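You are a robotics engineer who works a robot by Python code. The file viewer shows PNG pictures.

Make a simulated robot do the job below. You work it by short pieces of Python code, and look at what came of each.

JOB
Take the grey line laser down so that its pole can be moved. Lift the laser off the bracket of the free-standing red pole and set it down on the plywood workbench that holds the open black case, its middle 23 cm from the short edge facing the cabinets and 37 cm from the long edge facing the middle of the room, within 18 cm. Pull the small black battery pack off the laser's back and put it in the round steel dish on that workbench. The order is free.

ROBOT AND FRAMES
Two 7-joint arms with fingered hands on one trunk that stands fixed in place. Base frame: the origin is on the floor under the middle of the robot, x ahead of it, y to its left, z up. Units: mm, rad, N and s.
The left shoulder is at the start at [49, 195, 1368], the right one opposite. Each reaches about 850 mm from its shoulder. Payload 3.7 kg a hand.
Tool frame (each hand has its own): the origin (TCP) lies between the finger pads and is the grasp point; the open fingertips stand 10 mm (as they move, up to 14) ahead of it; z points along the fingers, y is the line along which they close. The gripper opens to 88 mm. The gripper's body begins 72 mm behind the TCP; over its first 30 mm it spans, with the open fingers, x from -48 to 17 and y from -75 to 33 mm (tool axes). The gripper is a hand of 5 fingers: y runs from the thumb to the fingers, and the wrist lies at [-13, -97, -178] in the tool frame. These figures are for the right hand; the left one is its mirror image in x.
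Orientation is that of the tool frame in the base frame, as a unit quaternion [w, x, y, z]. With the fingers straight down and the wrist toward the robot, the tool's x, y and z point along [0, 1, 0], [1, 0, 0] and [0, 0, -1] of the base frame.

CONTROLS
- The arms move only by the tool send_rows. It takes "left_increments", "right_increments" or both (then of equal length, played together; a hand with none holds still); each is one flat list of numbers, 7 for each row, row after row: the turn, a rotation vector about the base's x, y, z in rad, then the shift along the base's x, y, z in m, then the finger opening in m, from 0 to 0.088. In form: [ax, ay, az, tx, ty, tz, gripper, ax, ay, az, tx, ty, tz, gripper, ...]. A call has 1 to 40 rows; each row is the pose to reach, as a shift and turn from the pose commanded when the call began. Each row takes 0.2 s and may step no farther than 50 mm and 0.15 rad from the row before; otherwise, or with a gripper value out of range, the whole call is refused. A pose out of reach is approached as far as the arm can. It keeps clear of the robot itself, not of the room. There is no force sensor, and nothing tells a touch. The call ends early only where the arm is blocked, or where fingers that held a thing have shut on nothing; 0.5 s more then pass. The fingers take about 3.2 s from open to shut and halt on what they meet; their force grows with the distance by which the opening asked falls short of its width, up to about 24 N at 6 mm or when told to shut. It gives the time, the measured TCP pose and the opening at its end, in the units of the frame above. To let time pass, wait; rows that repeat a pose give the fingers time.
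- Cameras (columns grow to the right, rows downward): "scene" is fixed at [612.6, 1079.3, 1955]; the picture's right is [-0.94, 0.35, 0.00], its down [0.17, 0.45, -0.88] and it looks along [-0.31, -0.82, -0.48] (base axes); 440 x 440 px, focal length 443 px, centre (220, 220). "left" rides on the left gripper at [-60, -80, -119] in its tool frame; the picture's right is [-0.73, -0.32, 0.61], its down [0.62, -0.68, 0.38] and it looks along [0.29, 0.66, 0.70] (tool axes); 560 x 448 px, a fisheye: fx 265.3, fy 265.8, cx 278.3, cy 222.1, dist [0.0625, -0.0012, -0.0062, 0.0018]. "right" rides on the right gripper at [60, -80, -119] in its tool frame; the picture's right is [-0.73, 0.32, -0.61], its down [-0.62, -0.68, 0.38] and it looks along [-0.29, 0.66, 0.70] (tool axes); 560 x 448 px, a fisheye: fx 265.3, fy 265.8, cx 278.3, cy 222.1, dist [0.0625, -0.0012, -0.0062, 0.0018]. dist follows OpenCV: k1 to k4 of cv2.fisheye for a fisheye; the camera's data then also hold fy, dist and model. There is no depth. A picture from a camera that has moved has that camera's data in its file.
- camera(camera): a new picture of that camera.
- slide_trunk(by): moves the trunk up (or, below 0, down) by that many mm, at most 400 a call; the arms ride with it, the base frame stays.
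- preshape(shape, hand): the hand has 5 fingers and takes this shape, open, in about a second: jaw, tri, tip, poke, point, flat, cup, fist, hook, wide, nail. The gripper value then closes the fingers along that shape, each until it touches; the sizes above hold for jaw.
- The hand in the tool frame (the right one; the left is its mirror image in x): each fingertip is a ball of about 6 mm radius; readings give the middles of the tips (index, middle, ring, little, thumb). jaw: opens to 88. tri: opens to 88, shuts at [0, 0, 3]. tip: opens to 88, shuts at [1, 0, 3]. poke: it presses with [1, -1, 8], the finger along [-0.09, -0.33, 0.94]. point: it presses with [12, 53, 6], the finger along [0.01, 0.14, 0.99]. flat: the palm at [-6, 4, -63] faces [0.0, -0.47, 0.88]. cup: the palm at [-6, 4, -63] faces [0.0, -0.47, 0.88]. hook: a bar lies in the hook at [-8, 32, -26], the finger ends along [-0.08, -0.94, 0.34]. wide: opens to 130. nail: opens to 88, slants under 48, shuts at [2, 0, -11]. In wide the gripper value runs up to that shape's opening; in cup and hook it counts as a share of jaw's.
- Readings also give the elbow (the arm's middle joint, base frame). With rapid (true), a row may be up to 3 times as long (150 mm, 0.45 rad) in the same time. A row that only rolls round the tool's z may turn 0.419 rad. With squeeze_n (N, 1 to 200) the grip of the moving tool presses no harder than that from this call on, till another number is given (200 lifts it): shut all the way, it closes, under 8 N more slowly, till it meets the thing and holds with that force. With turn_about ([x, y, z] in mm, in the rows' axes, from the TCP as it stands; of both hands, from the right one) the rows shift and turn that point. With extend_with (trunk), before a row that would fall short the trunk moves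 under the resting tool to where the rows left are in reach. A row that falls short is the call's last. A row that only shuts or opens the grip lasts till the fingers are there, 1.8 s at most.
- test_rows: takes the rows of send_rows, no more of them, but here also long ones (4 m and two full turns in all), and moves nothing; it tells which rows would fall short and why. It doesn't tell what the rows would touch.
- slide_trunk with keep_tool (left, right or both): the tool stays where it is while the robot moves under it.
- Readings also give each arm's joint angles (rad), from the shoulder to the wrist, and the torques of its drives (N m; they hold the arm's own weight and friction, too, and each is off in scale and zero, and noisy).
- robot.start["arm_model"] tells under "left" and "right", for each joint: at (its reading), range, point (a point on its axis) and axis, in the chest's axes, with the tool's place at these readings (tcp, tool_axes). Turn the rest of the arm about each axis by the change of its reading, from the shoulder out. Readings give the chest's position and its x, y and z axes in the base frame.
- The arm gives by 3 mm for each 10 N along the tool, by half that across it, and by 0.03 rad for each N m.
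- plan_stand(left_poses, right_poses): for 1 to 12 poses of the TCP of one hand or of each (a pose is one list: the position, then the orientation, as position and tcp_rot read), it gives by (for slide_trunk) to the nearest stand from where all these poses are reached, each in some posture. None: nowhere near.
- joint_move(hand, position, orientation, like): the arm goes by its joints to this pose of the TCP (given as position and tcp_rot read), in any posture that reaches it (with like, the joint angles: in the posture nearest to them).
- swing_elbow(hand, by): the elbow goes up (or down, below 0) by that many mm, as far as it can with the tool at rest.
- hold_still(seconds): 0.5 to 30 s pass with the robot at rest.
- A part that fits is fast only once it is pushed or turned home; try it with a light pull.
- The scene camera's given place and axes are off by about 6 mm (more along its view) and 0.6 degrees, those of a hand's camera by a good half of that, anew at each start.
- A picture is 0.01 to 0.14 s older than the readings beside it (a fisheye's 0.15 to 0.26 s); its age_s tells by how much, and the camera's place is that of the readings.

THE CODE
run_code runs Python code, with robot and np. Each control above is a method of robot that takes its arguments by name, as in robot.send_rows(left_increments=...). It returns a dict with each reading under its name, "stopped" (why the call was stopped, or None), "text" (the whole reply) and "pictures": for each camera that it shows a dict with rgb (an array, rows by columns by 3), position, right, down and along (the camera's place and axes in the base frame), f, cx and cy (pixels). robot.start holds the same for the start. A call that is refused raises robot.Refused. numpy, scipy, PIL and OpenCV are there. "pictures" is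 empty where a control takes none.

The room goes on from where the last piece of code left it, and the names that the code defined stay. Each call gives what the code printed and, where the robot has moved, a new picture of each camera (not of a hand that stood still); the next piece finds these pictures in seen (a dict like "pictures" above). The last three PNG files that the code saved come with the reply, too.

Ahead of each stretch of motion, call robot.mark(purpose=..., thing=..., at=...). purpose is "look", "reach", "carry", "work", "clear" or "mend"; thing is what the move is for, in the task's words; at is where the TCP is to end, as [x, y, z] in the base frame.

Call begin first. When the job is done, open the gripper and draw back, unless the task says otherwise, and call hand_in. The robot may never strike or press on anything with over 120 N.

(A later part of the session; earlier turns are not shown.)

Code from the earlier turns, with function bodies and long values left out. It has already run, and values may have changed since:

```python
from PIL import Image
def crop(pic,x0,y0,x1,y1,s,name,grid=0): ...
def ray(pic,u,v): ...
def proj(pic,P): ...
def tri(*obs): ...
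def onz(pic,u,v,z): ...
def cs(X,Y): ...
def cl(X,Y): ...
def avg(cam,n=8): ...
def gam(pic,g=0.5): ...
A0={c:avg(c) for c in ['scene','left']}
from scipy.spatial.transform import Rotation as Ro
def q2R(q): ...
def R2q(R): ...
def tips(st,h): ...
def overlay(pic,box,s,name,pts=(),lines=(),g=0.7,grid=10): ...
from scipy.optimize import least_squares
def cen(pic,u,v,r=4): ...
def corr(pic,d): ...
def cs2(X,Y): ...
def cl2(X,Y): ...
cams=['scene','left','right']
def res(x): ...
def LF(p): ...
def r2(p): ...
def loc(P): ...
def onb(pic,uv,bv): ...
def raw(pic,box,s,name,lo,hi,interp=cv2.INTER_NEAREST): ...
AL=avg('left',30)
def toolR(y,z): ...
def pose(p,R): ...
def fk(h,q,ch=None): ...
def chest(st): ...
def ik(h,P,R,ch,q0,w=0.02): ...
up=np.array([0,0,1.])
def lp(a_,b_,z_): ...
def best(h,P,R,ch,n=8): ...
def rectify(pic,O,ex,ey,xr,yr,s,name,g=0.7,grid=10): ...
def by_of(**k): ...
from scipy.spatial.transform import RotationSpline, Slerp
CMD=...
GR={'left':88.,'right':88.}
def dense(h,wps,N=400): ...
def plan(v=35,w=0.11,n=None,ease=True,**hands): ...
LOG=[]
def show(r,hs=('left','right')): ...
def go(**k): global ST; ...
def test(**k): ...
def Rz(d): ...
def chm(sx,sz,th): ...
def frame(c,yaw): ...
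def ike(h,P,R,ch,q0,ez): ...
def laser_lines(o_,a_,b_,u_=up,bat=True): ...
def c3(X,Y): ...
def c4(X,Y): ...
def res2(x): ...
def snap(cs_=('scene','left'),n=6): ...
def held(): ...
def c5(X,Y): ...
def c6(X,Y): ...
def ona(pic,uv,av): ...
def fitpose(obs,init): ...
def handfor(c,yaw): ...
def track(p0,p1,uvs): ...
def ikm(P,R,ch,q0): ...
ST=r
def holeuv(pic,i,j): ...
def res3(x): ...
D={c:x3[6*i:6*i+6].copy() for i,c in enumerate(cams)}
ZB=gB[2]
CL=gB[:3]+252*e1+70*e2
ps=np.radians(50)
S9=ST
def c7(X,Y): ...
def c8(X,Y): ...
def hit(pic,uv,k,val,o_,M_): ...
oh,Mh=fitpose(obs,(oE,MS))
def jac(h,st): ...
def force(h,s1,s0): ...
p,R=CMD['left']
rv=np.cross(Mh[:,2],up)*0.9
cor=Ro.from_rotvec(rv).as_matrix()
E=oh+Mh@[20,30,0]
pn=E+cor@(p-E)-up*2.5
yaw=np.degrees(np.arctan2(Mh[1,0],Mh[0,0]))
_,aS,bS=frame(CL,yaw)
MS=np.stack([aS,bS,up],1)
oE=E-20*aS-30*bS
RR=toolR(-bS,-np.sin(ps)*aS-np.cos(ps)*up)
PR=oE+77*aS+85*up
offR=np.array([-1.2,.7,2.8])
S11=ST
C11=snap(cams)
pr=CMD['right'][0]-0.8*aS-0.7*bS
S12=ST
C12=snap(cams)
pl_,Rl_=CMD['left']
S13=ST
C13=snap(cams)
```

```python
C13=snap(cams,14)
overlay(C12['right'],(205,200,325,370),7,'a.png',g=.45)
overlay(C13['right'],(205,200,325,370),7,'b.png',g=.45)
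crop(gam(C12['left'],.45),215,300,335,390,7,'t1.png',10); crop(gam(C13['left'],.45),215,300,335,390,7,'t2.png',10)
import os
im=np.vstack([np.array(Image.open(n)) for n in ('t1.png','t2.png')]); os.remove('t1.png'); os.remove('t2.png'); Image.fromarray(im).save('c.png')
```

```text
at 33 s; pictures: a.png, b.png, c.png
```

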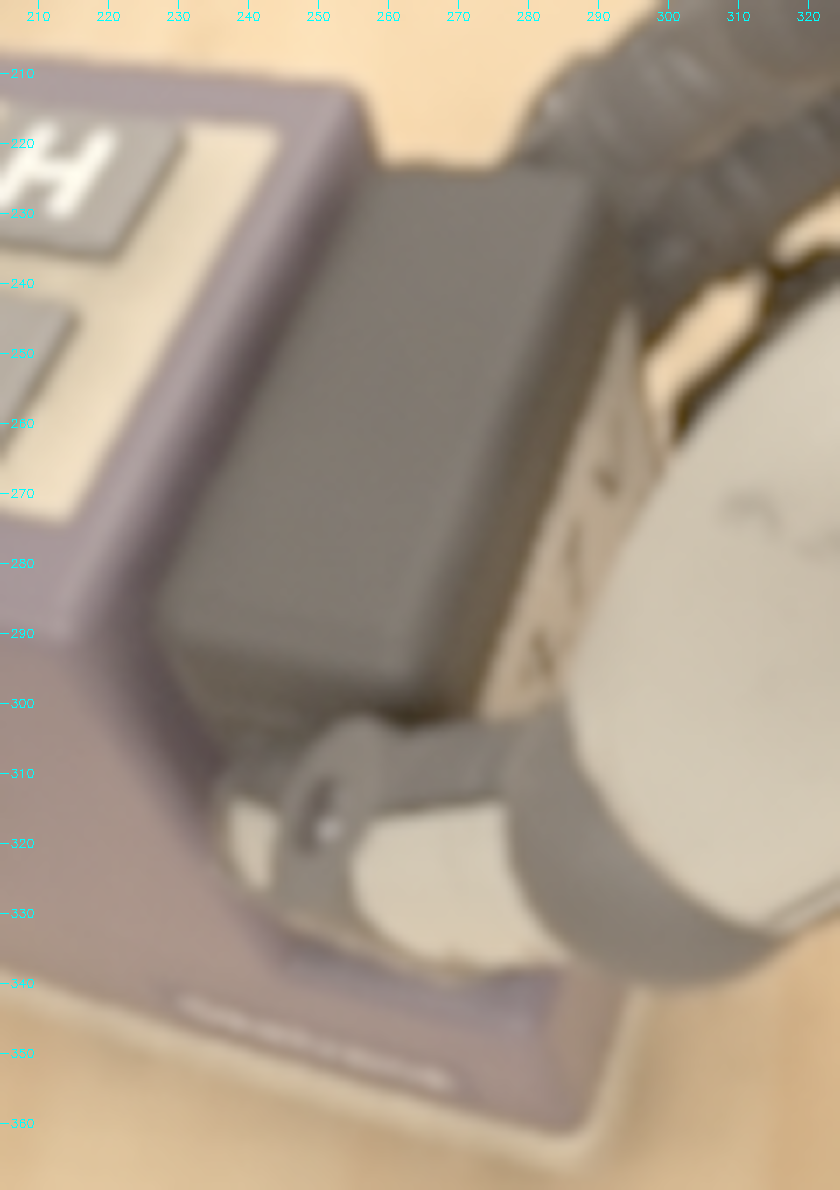

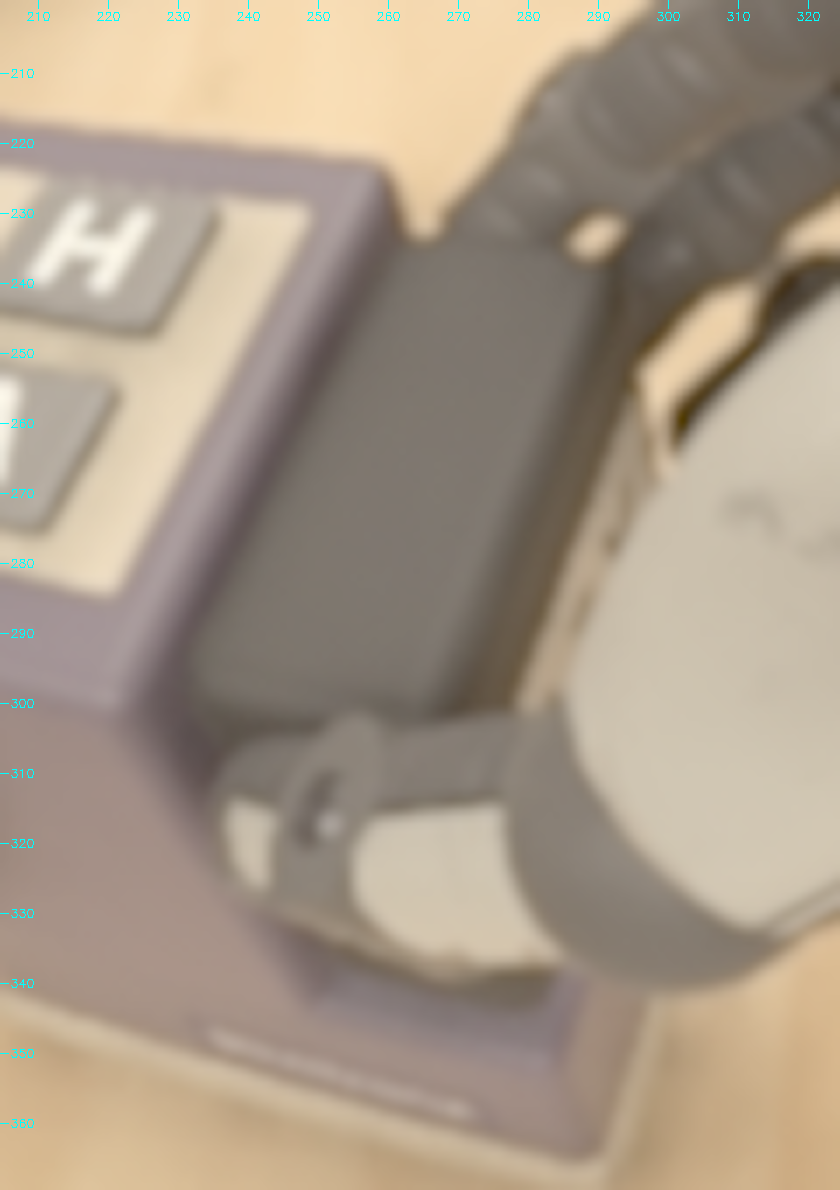

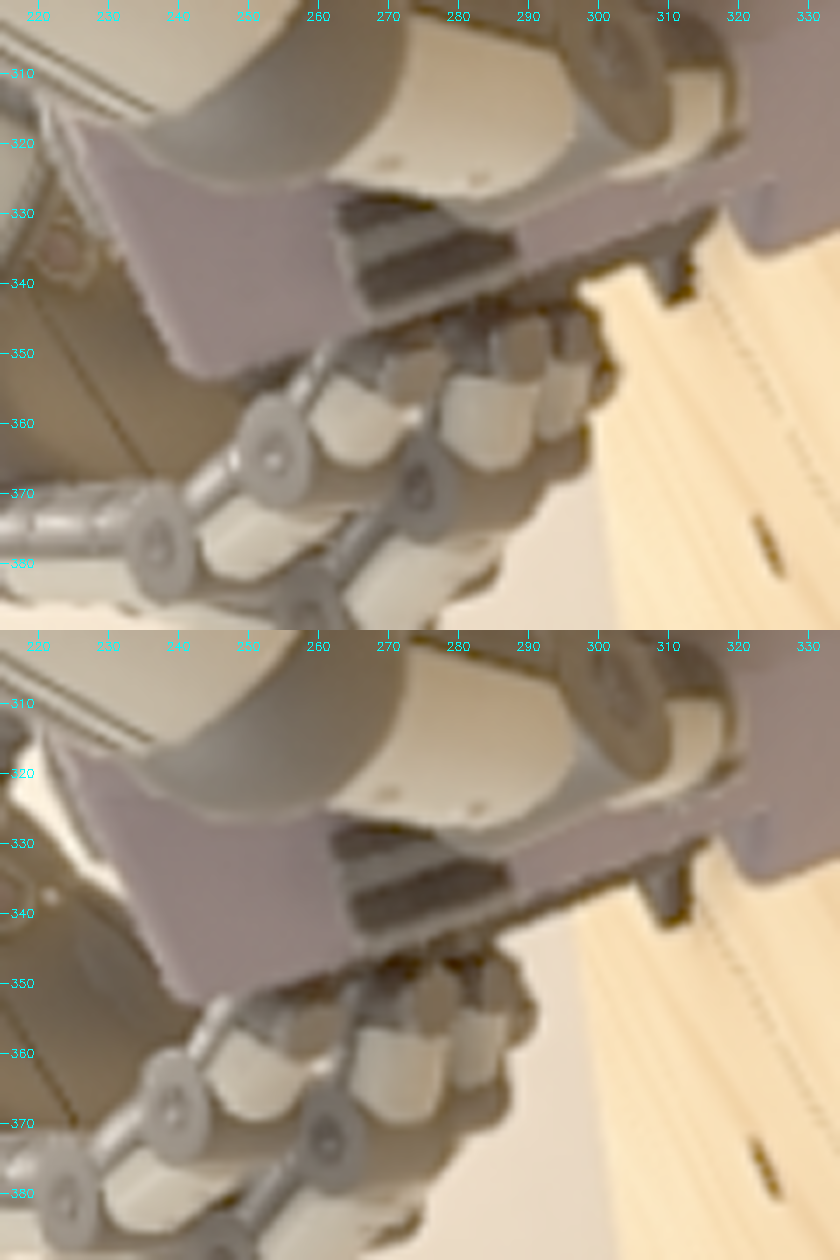

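```python
pr2=pr-up*10-0.7*aS+0.5*bS
robot.mark(purpose="mend",thing="small black battery pack",at=[float(v) for v in pr2])
def rows_for(h,seq):
    rows=[]
    for p,R,g in seq: rows+=list(Ro.from_matrix(R@CMD[h][1].T).as_rotvec())+list((np.array(p)-CMD[h][0])/1000)+[g/1000]
    return [float(v) for v in rows]
def goseq(extra={},**hands):
    global ST
    r=robot.send_rows(**{h+'_increments':rows_for(h,s_) for h,s_ in hands.items()},**extra)
    for h,s_ in hands.items(): CMD[h]=(np.array(s_[-1][0],float),s_[-1][1]); GR[h]=s_[-1][2]
    ST=r; LOG.append(r); show(r,list(hands)); 
    print([l for l in r['text'].split('\n') if 'reach' in l or 'block' in l or 'short' in l]); return r
pc=CMD['right'][0]
r=goseq(right=[(pc,RR,50),(pc,RR,56),(pc+(pr2-pc)*.3,RR,56),(pc+(pr2-pc)*.75,RR,56),(pr2,RR,56)]); S14=ST
print([MS.T@(t-oE) for t in tips(ST,'right')]); print(ST['right_fingertips'])
C14=snap(cams,10)
overlay(C14['right'],(205,200,325,370),7,'a.png',g=.45)
overlay(C14['left'],(215,240,335,390),7,'b.png',g=.45)
```

```text
t 35.8 stopped None chest [175.1, 0.1, 1123.3]
right [767.5, 126.3, 1027.9] err [ 0.818 -0.095 -4.028] rot err [-0.001 -0.002  0.005] w 57.1
  q [1.871, 0.152, -1.033, 0.976, 1.777, -1.051, 0.33] tau [18.82, 0.09, 5.47, 3.85, 0.28, 0.59, 0.08] elbow [523.9, -222.4, 1059.5]
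[]
[array([ 68.72 , -33.582,  75.506]), array([ 77.392, -34.237,  64.118]), array([ 89.201, -34.105,  56.15 ]), array([105.077, -33.692,  54.222]), array([72.321, 35.297, 71.774])]
[[5.1, 33.4, 3.4], [-9.2, 34.0, 4.1], [-22.9, 33.8, 0.2], [-34.6, 33.3, -10.7], [0.2, -35.5, 3.3]]
at 36 s; pictures: scene, right, a.png, b.png
```

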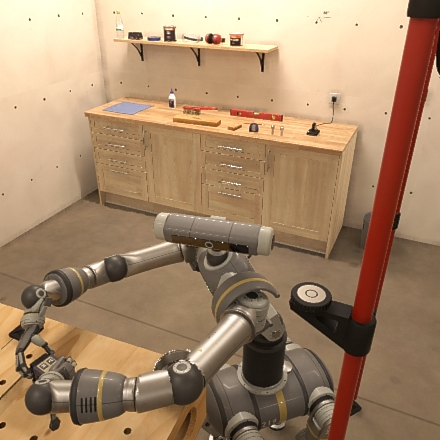

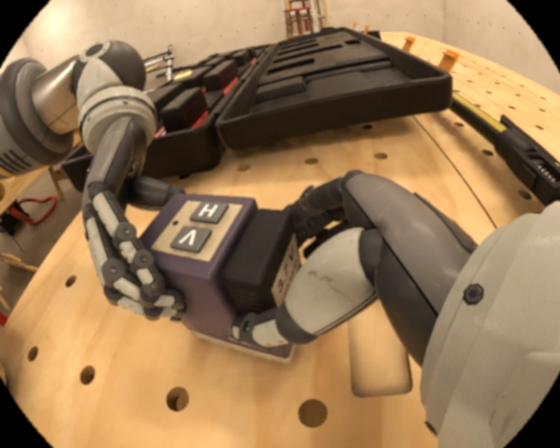

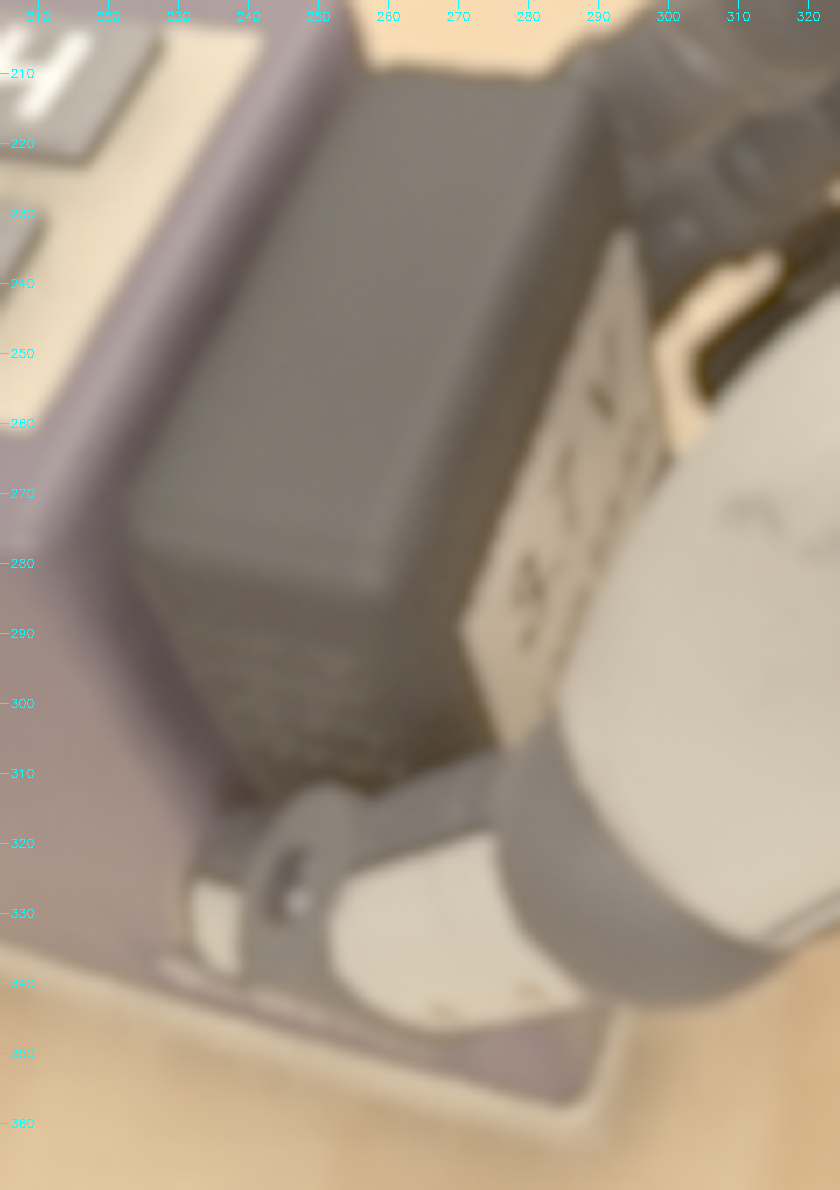

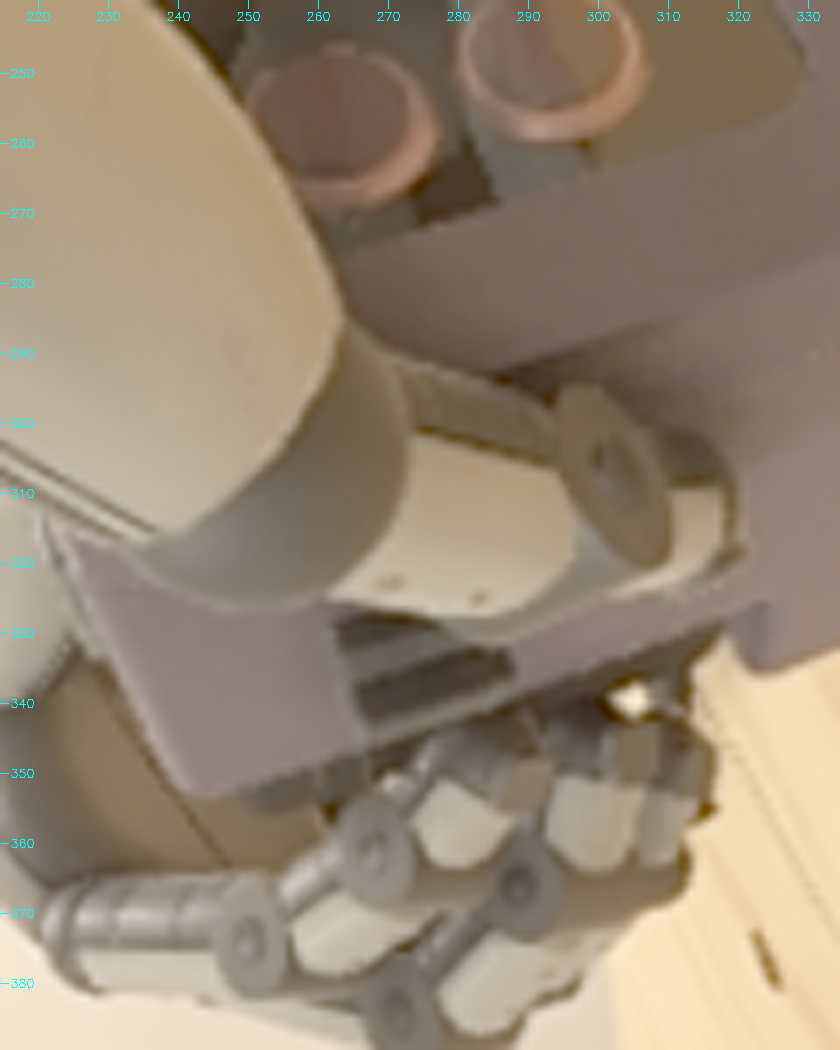

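```python
pr3=pr2+1.0*aS+up*1.5
r=goseq(right=[(pr3,RR,52),(pr3,RR,30)]); S15=ST
print([MS.T@(t-oE) for t in tips(ST,'right')]); print(ST['right_fingertips'],force('right',ST,S14))
C15=snap(cams,6)
robot.mark(purpose="work",thing="small black battery pack",at=[float(v) for v in pr3+up*70])
r=go(n=4,ease=False,right=[(pr3+up*8,RR,30)]); S16=ST
print([MS.T@(t-oE) for t in tips(ST,'right')]); print(ST['right_fingertips'],force('right',ST,S14))
C16=snap(cams,6)
def side(pics,box,s,name,g=.45,vert=False):
    ims=[]
    for p_ in pics:
        crop(gam(p_,g),*box,s,'/tmp/t.png',10); ims.append(np.array(Image.open('/tmp/t.png')))
    Image.fromarray((np.vstack if vert else np.hstack)(ims)).save(name)
side([C15['right'],C16['right']],(205,190,325,370),5,'a.png')
side([C15['left'],C16['left']],(215,300,335,390),7,'b.png',vert=True)
```

```text
t 36.8 stopped None chest [175.0, 0.1, 1123.4]
right [768.2, 126.4, 1031.0] err [ 0.966  0.839 -2.428] rot err [ 0.    -0.003  0.003] w 41.8
  q [1.874, 0.15, -1.031, 0.97, 1.777, -1.054, 0.328] tau [19.05, -1.11, 5.0, 3.6, 0.34, 0.33, 0.02] elbow [521.2, -216.4, 1059.6]
[]
[array([ 70.126, -31.334,  78.224]), array([ 78.84 , -31.796,  66.478]), array([ 89.919, -28.356,  58.139]), array([105.7  , -26.115,  55.858]), array([72.668, 26.948, 74.81 ])]
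[[4.1, 30.5, 2.9], [-10.5, 30.9, 3.8], [-24.0, 27.4, 0.7], [-35.9, 25.1, -9.9], [0.1, -27.8, 3.2]] [-1.008  0.411 -0.787]
t 38.0 stopped None chest [175.1, 0.1, 1123.3]
right [768.7, 125.9, 1038.5] err [ 1.466  0.339 -2.928] rot err [-0.001 -0.002  0.005] w 41.0
  q [1.888, 0.145, -1.026, 0.962, 1.778, -1.065, 0.333] tau [20.0, -0.74, 5.77, 3.54, 0.45, 0.7, 0.1] elbow [521.7, -219.0, 1068.2]

[array([ 70.758, -31.468,  85.661]), array([ 79.415, -30.423,  73.99 ]), array([ 90.557, -28.488,  65.582]), array([106.342, -26.274,  63.306]), array([73.417, 26.816, 82.367])]
[[4.1, 30.5, 2.9], [-10.4, 29.4, 3.8], [-24.0, 27.4, 0.7], [-35.9, 25.1, -9.9], [0.1, -27.8, 3.2]] [0.112 0.387 0.983]
at 38 s; pictures: scene, right, a.png, t.png, b.png
```

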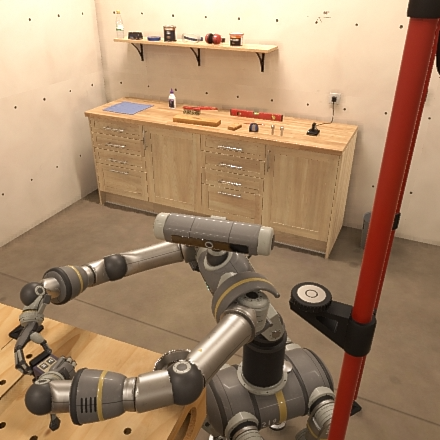

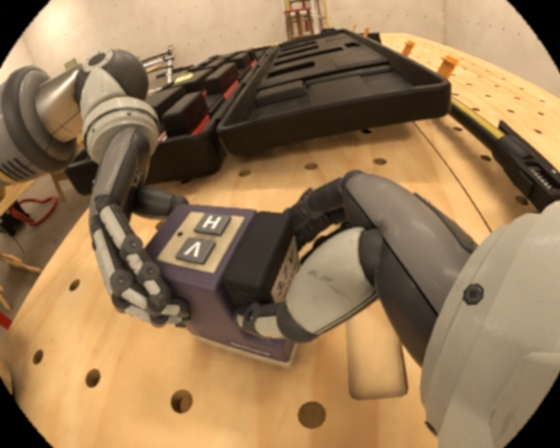

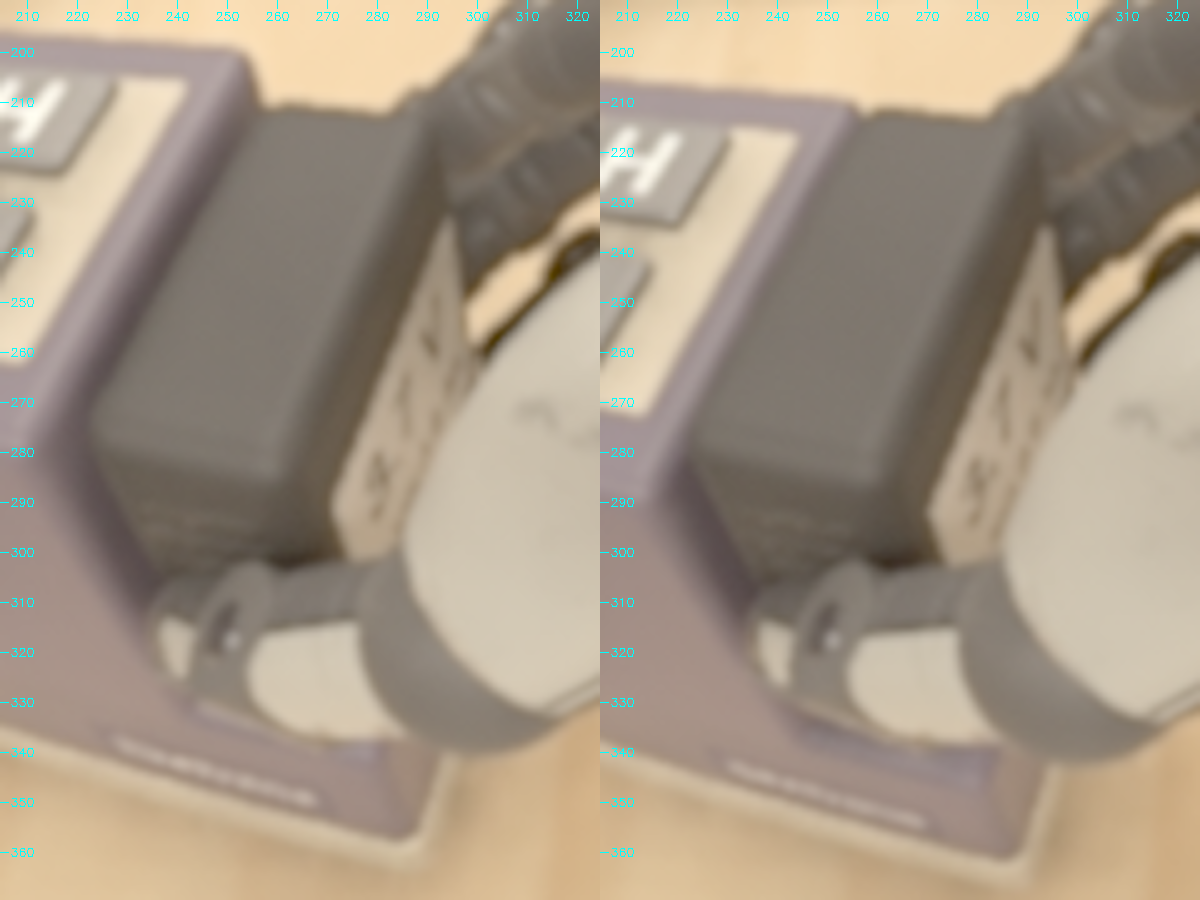

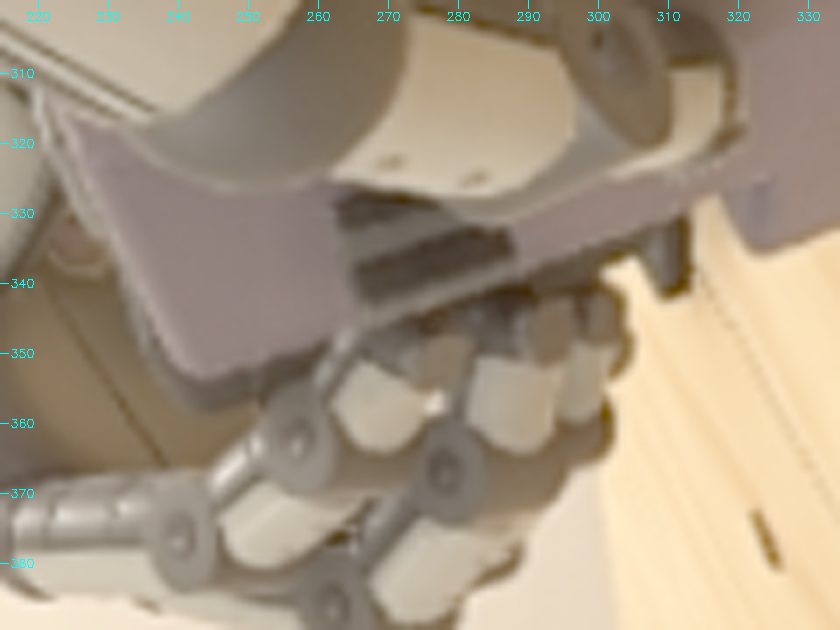

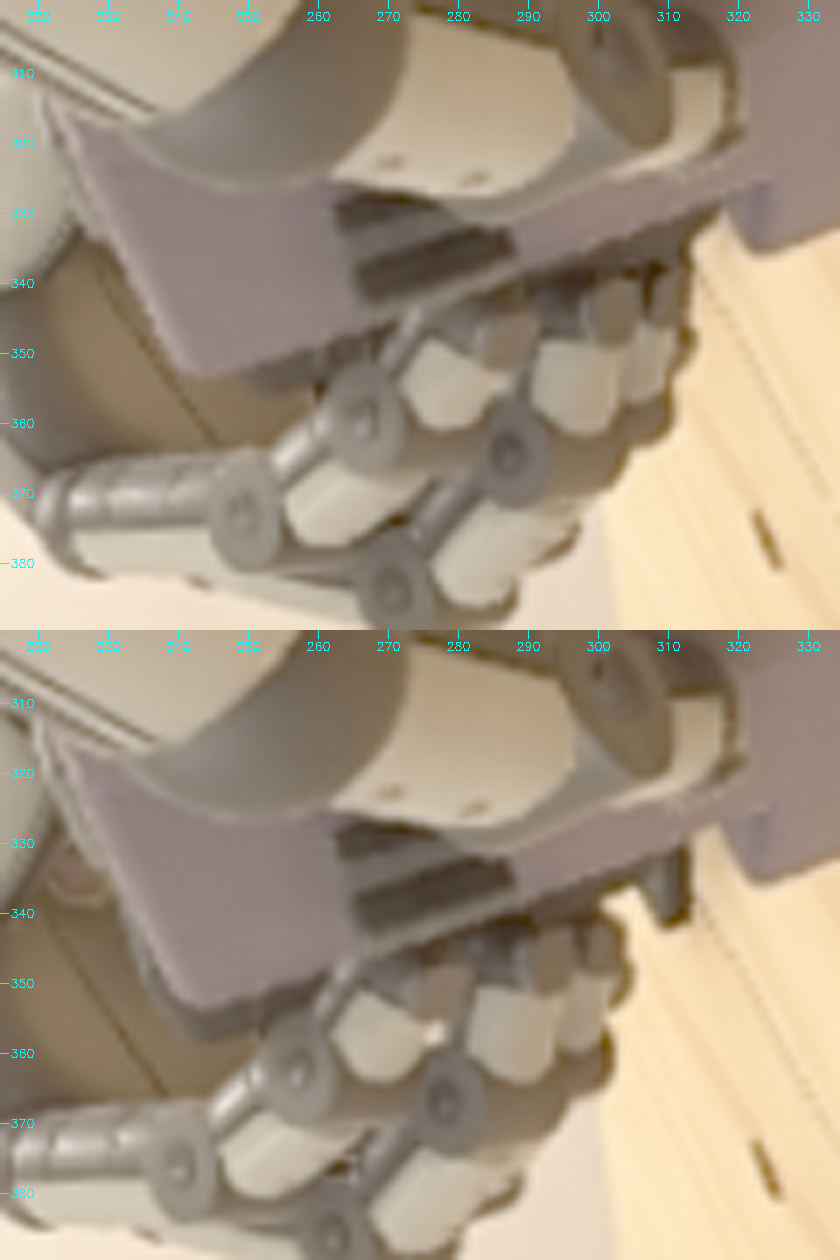

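```python
pl_,Rl_=CMD['left']; pc=CMD['right'][0]
r=go(v=10,right=[(pc+up*28+aS*.5,RR,30),(pc+up*54+aS*6,RR,30)],left=[(pl_+up*6.5,Rl_,44)]); S17=ST
print([MS.T@(t-oE) for t in tips(ST,'right')]); print(ST['right_fingertips'],force('right',ST,S14),force('left',ST,S9))
C17=snap(cams,8)
overlay(C17['right'],(150,190,340,410),5,'a.png',g=.45)
overlay(C17['left'],(130,270,340,430),5,'b.png',g=.45)
overlay(C17['scene'],(0,290,110,410),8,'c.png',g=.45)
```

```text
t 40.5 stopped None chest [176.3, -1.0, 1122.6]
right [771.5, 119.9, 1092.4] err [ 0.955 -0.657 -3.028] rot err [ 0.    -0.001  0.002] w 40.8
  q [1.997, 0.14, -1.031, 0.913, 1.829, -1.122, 0.363] tau [19.88, -0.64, 5.94, 2.84, 0.46, 0.65, 0.07] elbow [526.7, -215.7, 1099.6]
left [739.4, 173.3, 1022.5] err [0.42  0.967 1.671] rot err [ 0.004 -0.01  -0.003] w 58.2
  q [-0.911, 2.367, 1.391, 1.117, 2.731, -1.452, -2.669] tau [17.35, 0.76, 5.77, -1.3, 0.47, -0.05, 0.37] elbow [453.5, 408.4, 1146.3]

[array([ 77.406, -30.507, 139.581]), array([ 85.793, -30.237, 129.909]), array([ 97.171, -27.473, 119.477]), array([112.947, -25.21 , 117.181]), array([ 80.155,  27.383, 136.233])]
[[4.1, 30.5, 2.9], [-8.7, 30.2, 2.7], [-24.0, 27.4, 0.7], [-35.9, 25.1, -9.9], [-0.1, -27.4, 3.0]] [ 0.144 -0.42   1.079] [-0.855  0.641 -7.681]
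at 41 s; pictures: scene, right, a.png, b.png, c.png
```

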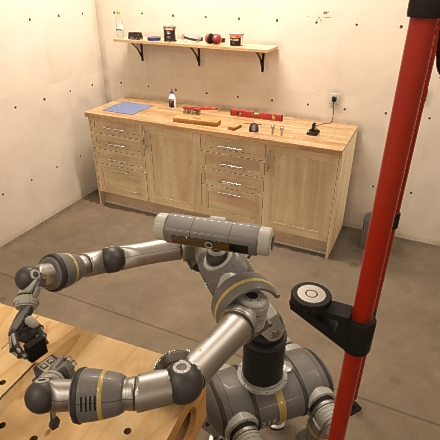

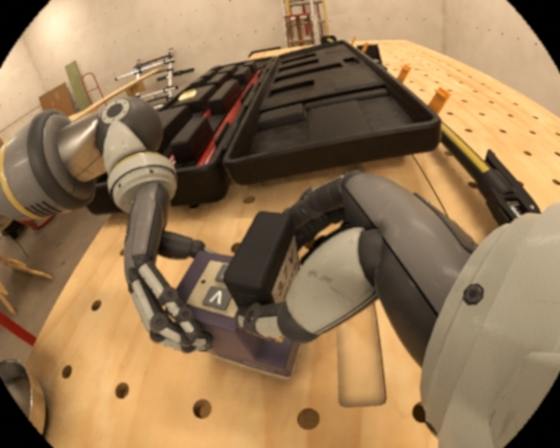

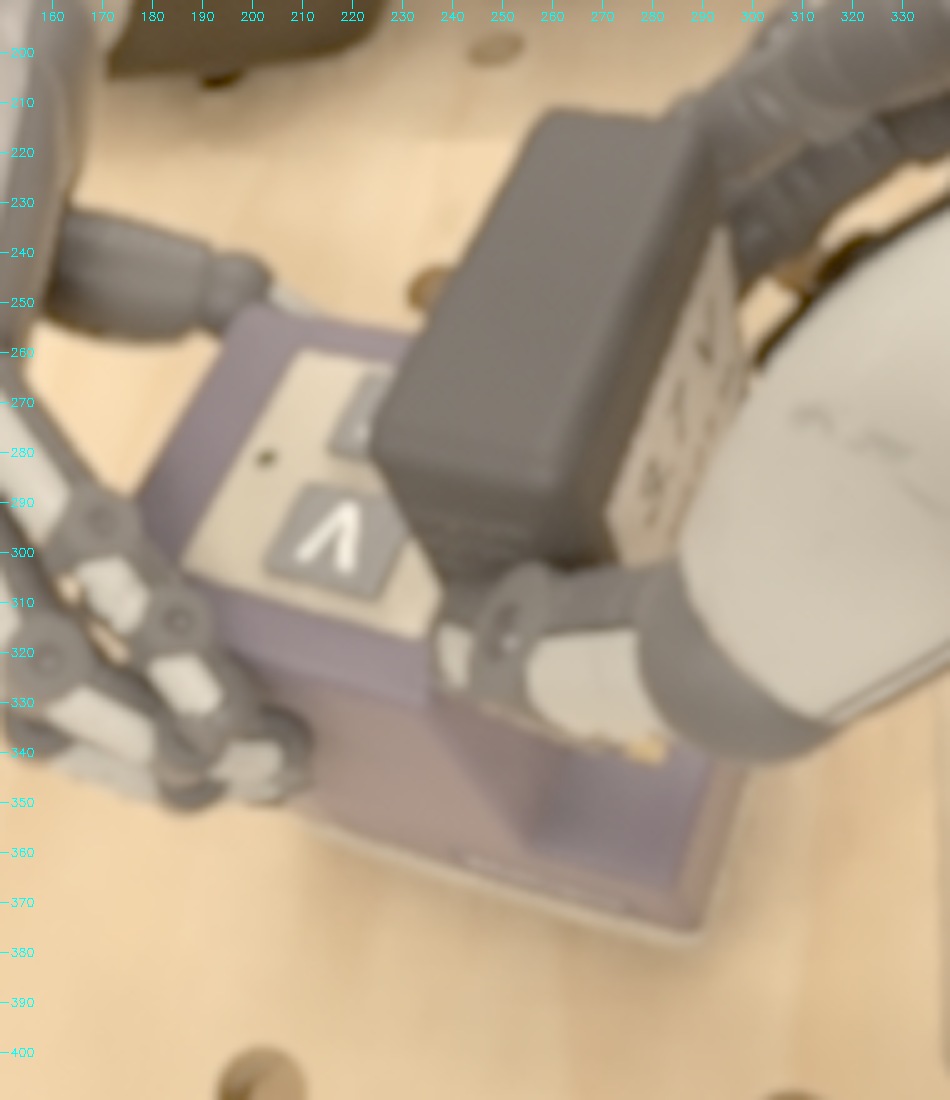

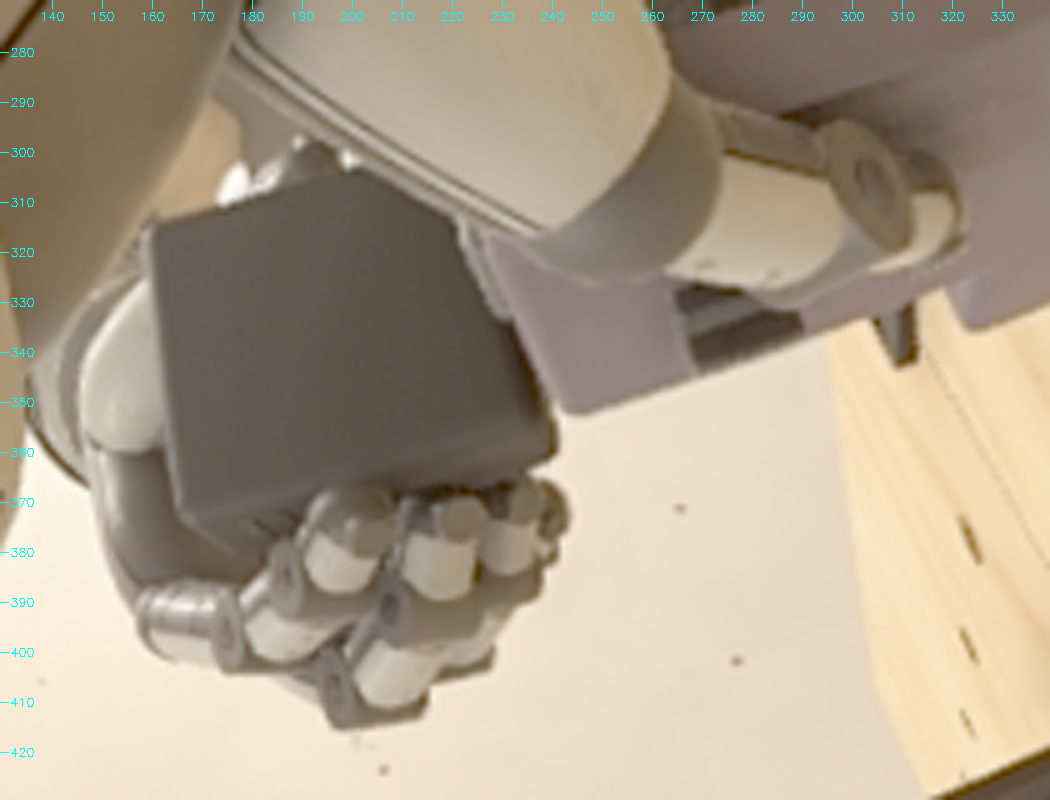

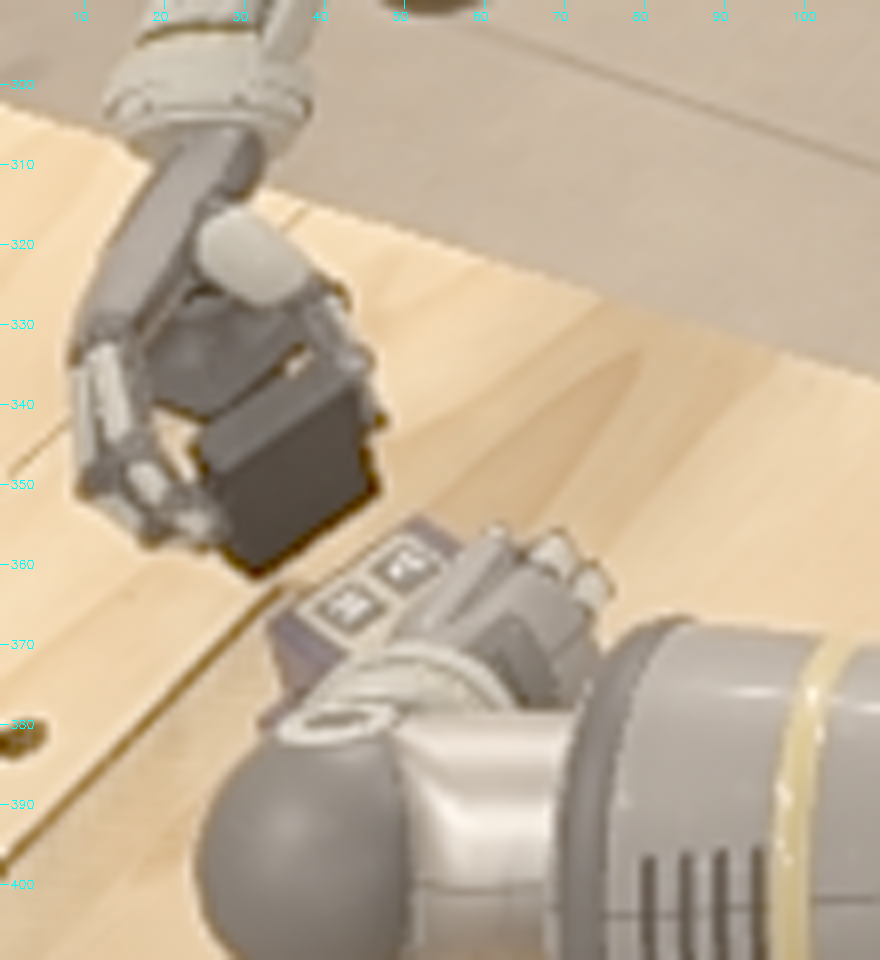

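```python
sc=corr(A0['scene'],D['scene']); L=corr(AL,D['left'])
overlay(sc,(145,340,215,405),12,'a.png',g=.9)
overlay(L,(400,232,465,297),12,'b.png',g=.8)
side([C17['right']],(0,345,70,448),8,'c.png',g=.6)
```

```text
at 41 s; pictures: b.png, t.png, c.png
```

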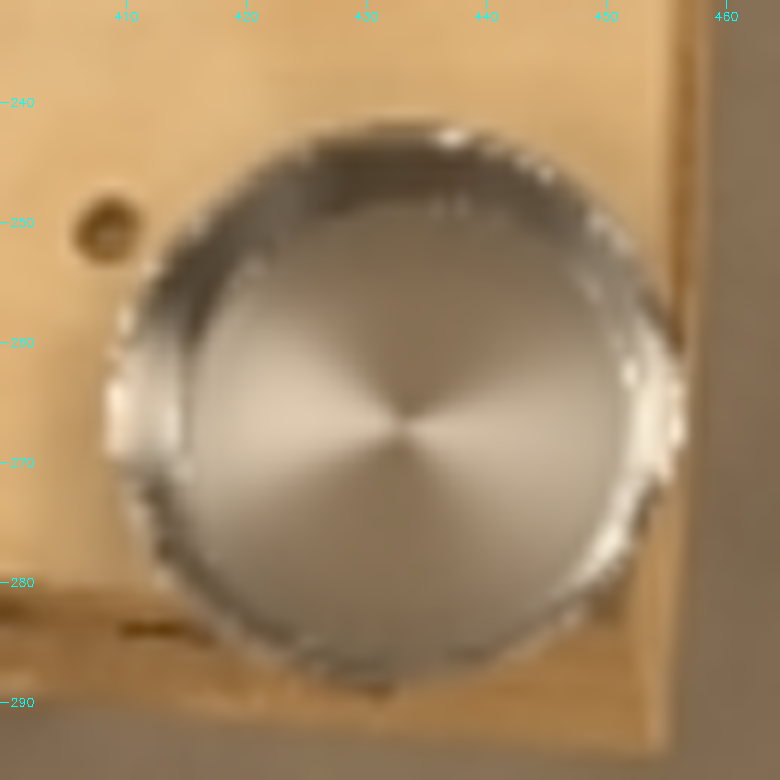

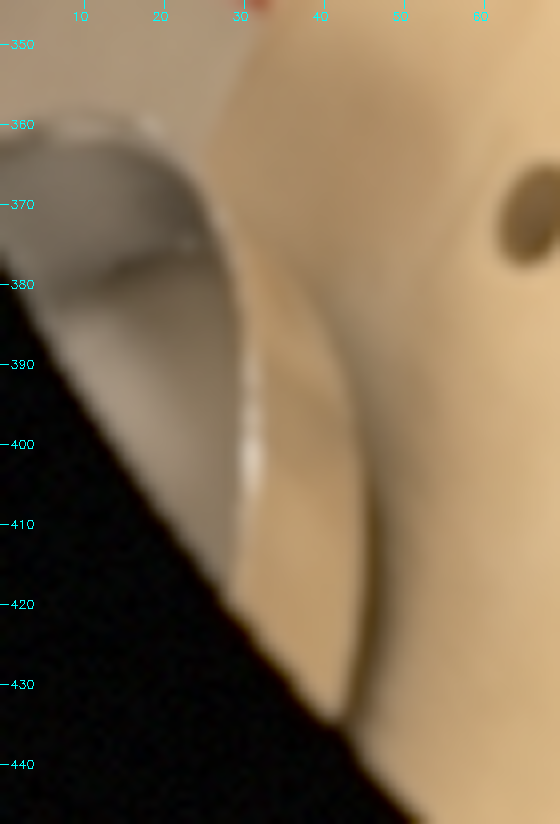

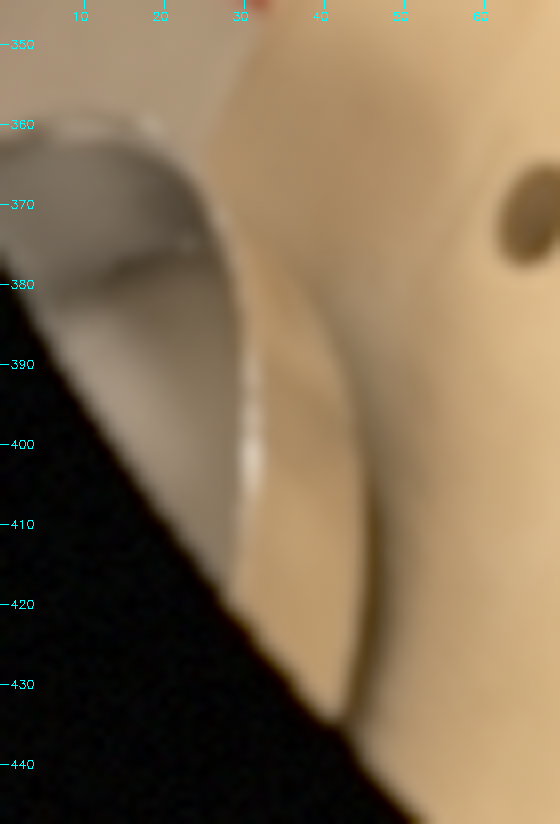

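View /workdir/runs/start0/a.png

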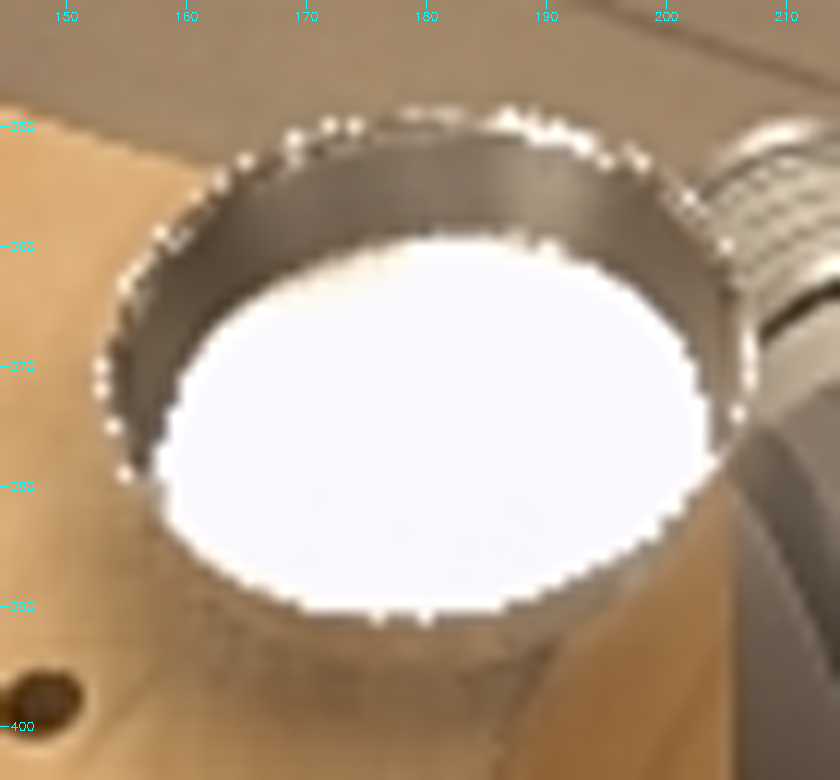

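```python
f1=lambda X,Y:(145+X/12-.5,340+Y/12-.5); f2=lambda X,Y:(400+X/12-.5,232+Y/12-.5); f3=lambda X,Y:(X/8-.5,345+Y/8-.5)
rim=[(sc,f1(*p)) for p in [(102,378),(160,235),(295,138),(430,114),(640,160),(727,244),(750,360),(738,413),(126,473),(400,618)]]+[(L,f2(*p)) for p in [(452,135),(112,410),(680,420),(150,270),(380,688),(600,215)]]+[(C17['right'],f3(*p)) for p in [(80,128),(150,127),(252,460),(240,560)]]
flo=[(sc,f1(*p)) for p in [(158,460),(185,375),(250,295),(450,238),(600,270),(685,350),(708,430)]]+[(L,f2(*p)) for p in [(185,420),(410,198),(628,420),(260,262),(560,260),(240,580)]]+[(C17['right'],f3(*p)) for p in [(70,296),(170,258)]]
def rc(p):
    return [np.linalg.norm(onz(c,*uv,p[2])[:2]-p[:2])-p[3] for c,uv in rim]+[np.linalg.norm(onz(c,*uv,p[4])[:2]-p[:2])-p[5] for c,uv in flo]+list(onz(L,*f2(403,426),p[4])[:2]-p[:2])
s=least_squares(rc,[411,234,988,73,957,62]); DI=s.x; print(DI,np.round(s.fun,1))
# battery in the right tool frame (front-face centre), from the second grasp
tcpL=MS.T@(pr3+np.array([1.1,0,-2.8])-oE); print('tcp in laser frame',tcpL)
chn=chest(ST); qr=np.array(ST['right_joint angles'])
def dishpose(ydeg,tilt=86,dz=0):
    y=Rz(ydeg)@[1,0,0]; u=np.cross(up,y); t=np.radians(tilt)
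    A_=np.sin(t)*up-np.cos(t)*u; U_=np.sin(t)*u+np.cos(t)*up
    R=toolR(y,-np.sin(ps)*A_-np.cos(ps)*U_)
    edge=np.array([DI[0],DI[1],DI[4]+dz])-27*u      # the battery's lower front edge
    return edge+(tcpL[0]-63)*A_+(tcpL[2]-46)*U_,R
for yd in (70,90,110,130,150,170):
    p,R=dishpose(yd)
    for ez in (1100,1200):
        q,e=ike('right',p,R,chn,qr+[0,0,0,1,0,0,-1.5],ez); print(yd,round(e),np.round(q,2),np.round(fk('right',q,chn)[2][[3,5]]).ravel(),'cam',np.round(p+R@[60,-80,-119]),np.round(p))
```

```text
[410.726 235.885 996.76   74.243 968.635  61.825] [ 1.5  1.1  1.2 -0.9 -0.   0.5 -0.3 -0.3  1.2  1.3 -2.2  0.6  1.3  0.9  1.5 -2.2 -3.1 -0.1 -0.8 -1.2  2.9  1.4  1.8 -1.9 -0.3  0.9  1.9 -1.7  0.8
 -1.5 -0.6 -1.2 -1.6  1.1 -2.1 -0.6  0.4]
tcp in laser frame [75.861 -0.503 76.5  ]
70 0 [ 2.03 -0.37 -1.49  2.04  0.7  -1.86  0.79] [ 493.  -49. 1100.  287.  178. 1135.] cam [ 270.  202. 1045.] [408. 237. 984.]
70 0 [ 2.37 -0.36 -1.59  2.04  0.93 -1.6   1.03] [ 482.  -52. 1200.  287.  178. 1135.] cam [ 270.  202. 1045.] [408. 237. 984.]
90 0 [ 2.03 -0.22 -1.48  2.16  0.73 -1.56  0.54] [ 512.  -95. 1100.  314.  139. 1135.] cam [ 290.  156. 1045.] [408. 236. 984.]
90 0 [ 2.36 -0.21 -1.61  2.16  0.85 -1.32  0.78] [ 501.  -98. 1200.  314.  139. 1135.] cam [ 290.  156. 1045.] [408. 236. 984.]
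110 0 [ 2.03 -0.07 -1.47  2.19  0.84 -1.23  0.22] [ 523. -143. 1100.  353.  112. 1135.] cam [ 324.  119. 1045.] [408. 235. 984.]
110 0 [ 2.35 -0.07 -1.64  2.19  0.87 -0.97  0.47] [ 512. -145. 1200.  353.  112. 1135.] cam [ 324.  119. 1045.] [408. 235. 984.]
130 0 [ 2.03  0.04 -1.47  2.14  1.12 -0.93 -0.25] [ 527. -179. 1100.  399.   99. 1135.] cam [ 369.   97. 1045.] [409. 234. 984.]
130 0 [ 2.35  0.04 -1.68  2.14  1.13 -0.62 -0.04] [ 516. -179. 1200.  399.   99. 1135.] cam [ 369.   97. 1045.] [409. 234. 984.]
150 0 [ 2.03  0.08 -1.46  2.02  1.59 -0.82 -0.9 ] [ 528. -192. 1100.  446.  103. 1135.] cam [ 419.   91. 1045.] [409. 234. 984.]
150 0 [ 2.36  0.07 -1.72  2.02  1.86 -0.47 -0.99] [ 516. -190. 1200.  446.  103. 1135.] cam [ 419.   91. 1045.] [409. 234. 984.]
170 0 [ 2.03  0.04 -1.46  1.84  2.03 -0.94 -1.52] [ 527. -181. 1100.  489.  124. 1135.] cam [ 468.  103. 1045.] [410. 233. 984.]
170 0 [ 2.36  0.03 -1.75  1.84  2.5  -0.67 -1.84] [ 516. -177. 1200.  489.  124. 1135.] cam [ 468.  103. 1045.] [410. 233. 984.]
at 41 s; pictures: none, as the robot has not moved
```

```python
pl_,Rl_=CMD['left']; pc=CMD['right'][0]
pRest,RRest=handfor([650,300,1130],-40)
print(ikm(pRest,RRest,chn,np.array(ST['left_joint angles'])))
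YD=120
pD,RD=dishpose(YD); pO=pD+up*48
sl=Slerp([0,1],Ro.from_matrix([RR,RD]))
N=20
_,_,tR=plan(n=N,right=[([680,55,1122],sl(.22).as_matrix(),30),([470,200,1095],sl(.85).as_matrix(),30),(pO,RD,30)])
_,_,tL=plan(n=11,left=[(pl_+up*2-Rl_[:,2]*85,Rl_,82),(pRest,RRest,82)])
seqL=[(pl_+up*1.5,Rl_,70),(pl_+up*1.5,Rl_,82),(pl_+up*1.5,Rl_,82)]+[(p,R,82) for p,R in tL['left']]; seqL+=[seqL[-1]]*(N-len(seqL))
_,_,tL=plan(n=N-3,left=[(pl_+up*2-Rl_[:,2]*85,Rl_,82),(pRest,RRest,82)])
seqL=[(pl_+up*1.,Rl_,70),(pl_+up*1.5,Rl_,82),(pl_+up*1.5,Rl_,82)]+[(p,R,82) for p,R in tL['left']]
seqR=[(p,R,30) for p,R in tR['right']]
r=robot.test_rows(left_increments=rows_for('left',seqL),right_increments=rows_for('right',seqR)); print(r['text'])
for (p,R,_),(p2,R2,_) in zip(seqL,seqR): print(np.round(p),np.round(p2),'in laser frame',np.round(MS.T@(p2-oE)),'cam',np.round(p2+R2@[60,-80,-119]),round(np.linalg.norm(p-p2)))
```

```text
(array([-0.824,  1.947,  1.896,  1.366,  2.534, -1.653, -2.15 ]), np.float64(3.9815454539351696e-10))
every row is in reach
left fingertips at the last pose, as now bent (base frame): [[610.0, 292.0, 1187.0], [616.0, 286.0, 1200.0], [620.0, 282.0, 1213.0], [617.0, 280.0, 1230.0], [657.0, 343.0, 1191.0]]
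right fingertips at the last pose, as now bent (base frame): [[393.0, 259.0, 1024.0], [403.0, 265.0, 1032.0], [413.0, 267.0, 1044.0], [417.0, 267.0, 1059.0], [425.0, 211.0, 1027.0]]
[ 739.  172. 1022.] [ 763.  115. 1098.] in laser frame [ 82.  10. 144.] cam [ 724.   27. 1220.] 98
[ 739.  172. 1022.] [ 747.  104. 1102.] in laser frame [ 82.  29. 148.] cam [ 704.   15. 1223.] 106
[ 739.  172. 1022.] [ 724.   87. 1109.] in laser frame [ 84.  57. 155.] cam [ 677.   -2. 1228.] 122
[ 737.  176. 1024.] [ 702.   73. 1115.] in laser frame [ 83.  84. 161.] cam [ 650.  -16. 1231.] 141
[ 732.  184. 1032.] [ 681.   68. 1118.] in laser frame [ 76. 104. 164.] cam [ 625.  -23. 1231.] 153
[ 725.  194. 1042.] [ 661.   71. 1119.] in laser frame [ 62. 119. 165.] cam [ 601.  -22. 1229.] 159
[ 718.  205. 1053.] [ 642.   81. 1117.] in laser frame [ 43. 129. 163.] cam [ 579.  -13. 1224.] 159
[ 711.  216. 1064.] [ 624.   94. 1115.] in laser frame [ 22. 138. 161.] cam [ 558.   -2. 1218.] 158
[ 704.  226. 1075.] [ 605.  107. 1112.] in laser frame [  2. 146. 158.] cam [ 537.    8. 1211.] 159
[ 697.  236. 1087.] [ 587.  119. 1110.] in laser frame [-19. 154. 156.] cam [ 517.   18. 1205.] 162
[ 690.  245. 1099.] [ 568.  132. 1108.] in laser frame [-40. 163. 153.] cam [ 497.   28. 1199.] 167
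[ 683.  254. 1111.] [ 550.  145. 1105.] in laser frame [-61. 171. 151.] cam [ 477.   38. 1192.] 173
[ 676.  263. 1123.] [ 531.  158. 1103.] in laser frame [-82. 179. 149.] cam [ 459.   48. 1186.] 180
[ 669.  272. 1135.] [ 513.  170. 1101.] in laser frame [-103.  188.  146.] cam [ 441.   58. 1179.] 190
[ 662.  281. 1147.] [ 494.  183. 1098.] in laser frame [-123.  196.  144.] cam [ 423.   67. 1173.] 200
[ 655.  290. 1160.] [ 475.  196. 1092.] in laser frame [-145.  205.  138.] cam [ 405.   77. 1163.] 214
[ 648.  299. 1172.] [ 454.  209. 1078.] in laser frame [-167.  215.  124.] cam [ 386.   86. 1145.] 234
[ 641.  308. 1184.] [ 432.  221. 1056.] in laser frame [-190.  227.  102.] cam [ 366.   96. 1120.] 260
[ 636.  314. 1193.] [ 416.  230. 1039.] in laser frame [-206.  235.   85.] cam [ 352.  103. 1101.] 281
[ 634.  317. 1197.] [ 409.  235. 1032.] in laser frame [-214.  239.   77.] cam [ 346.  106. 1093.] 291
at 41 s; pictures: scene
```

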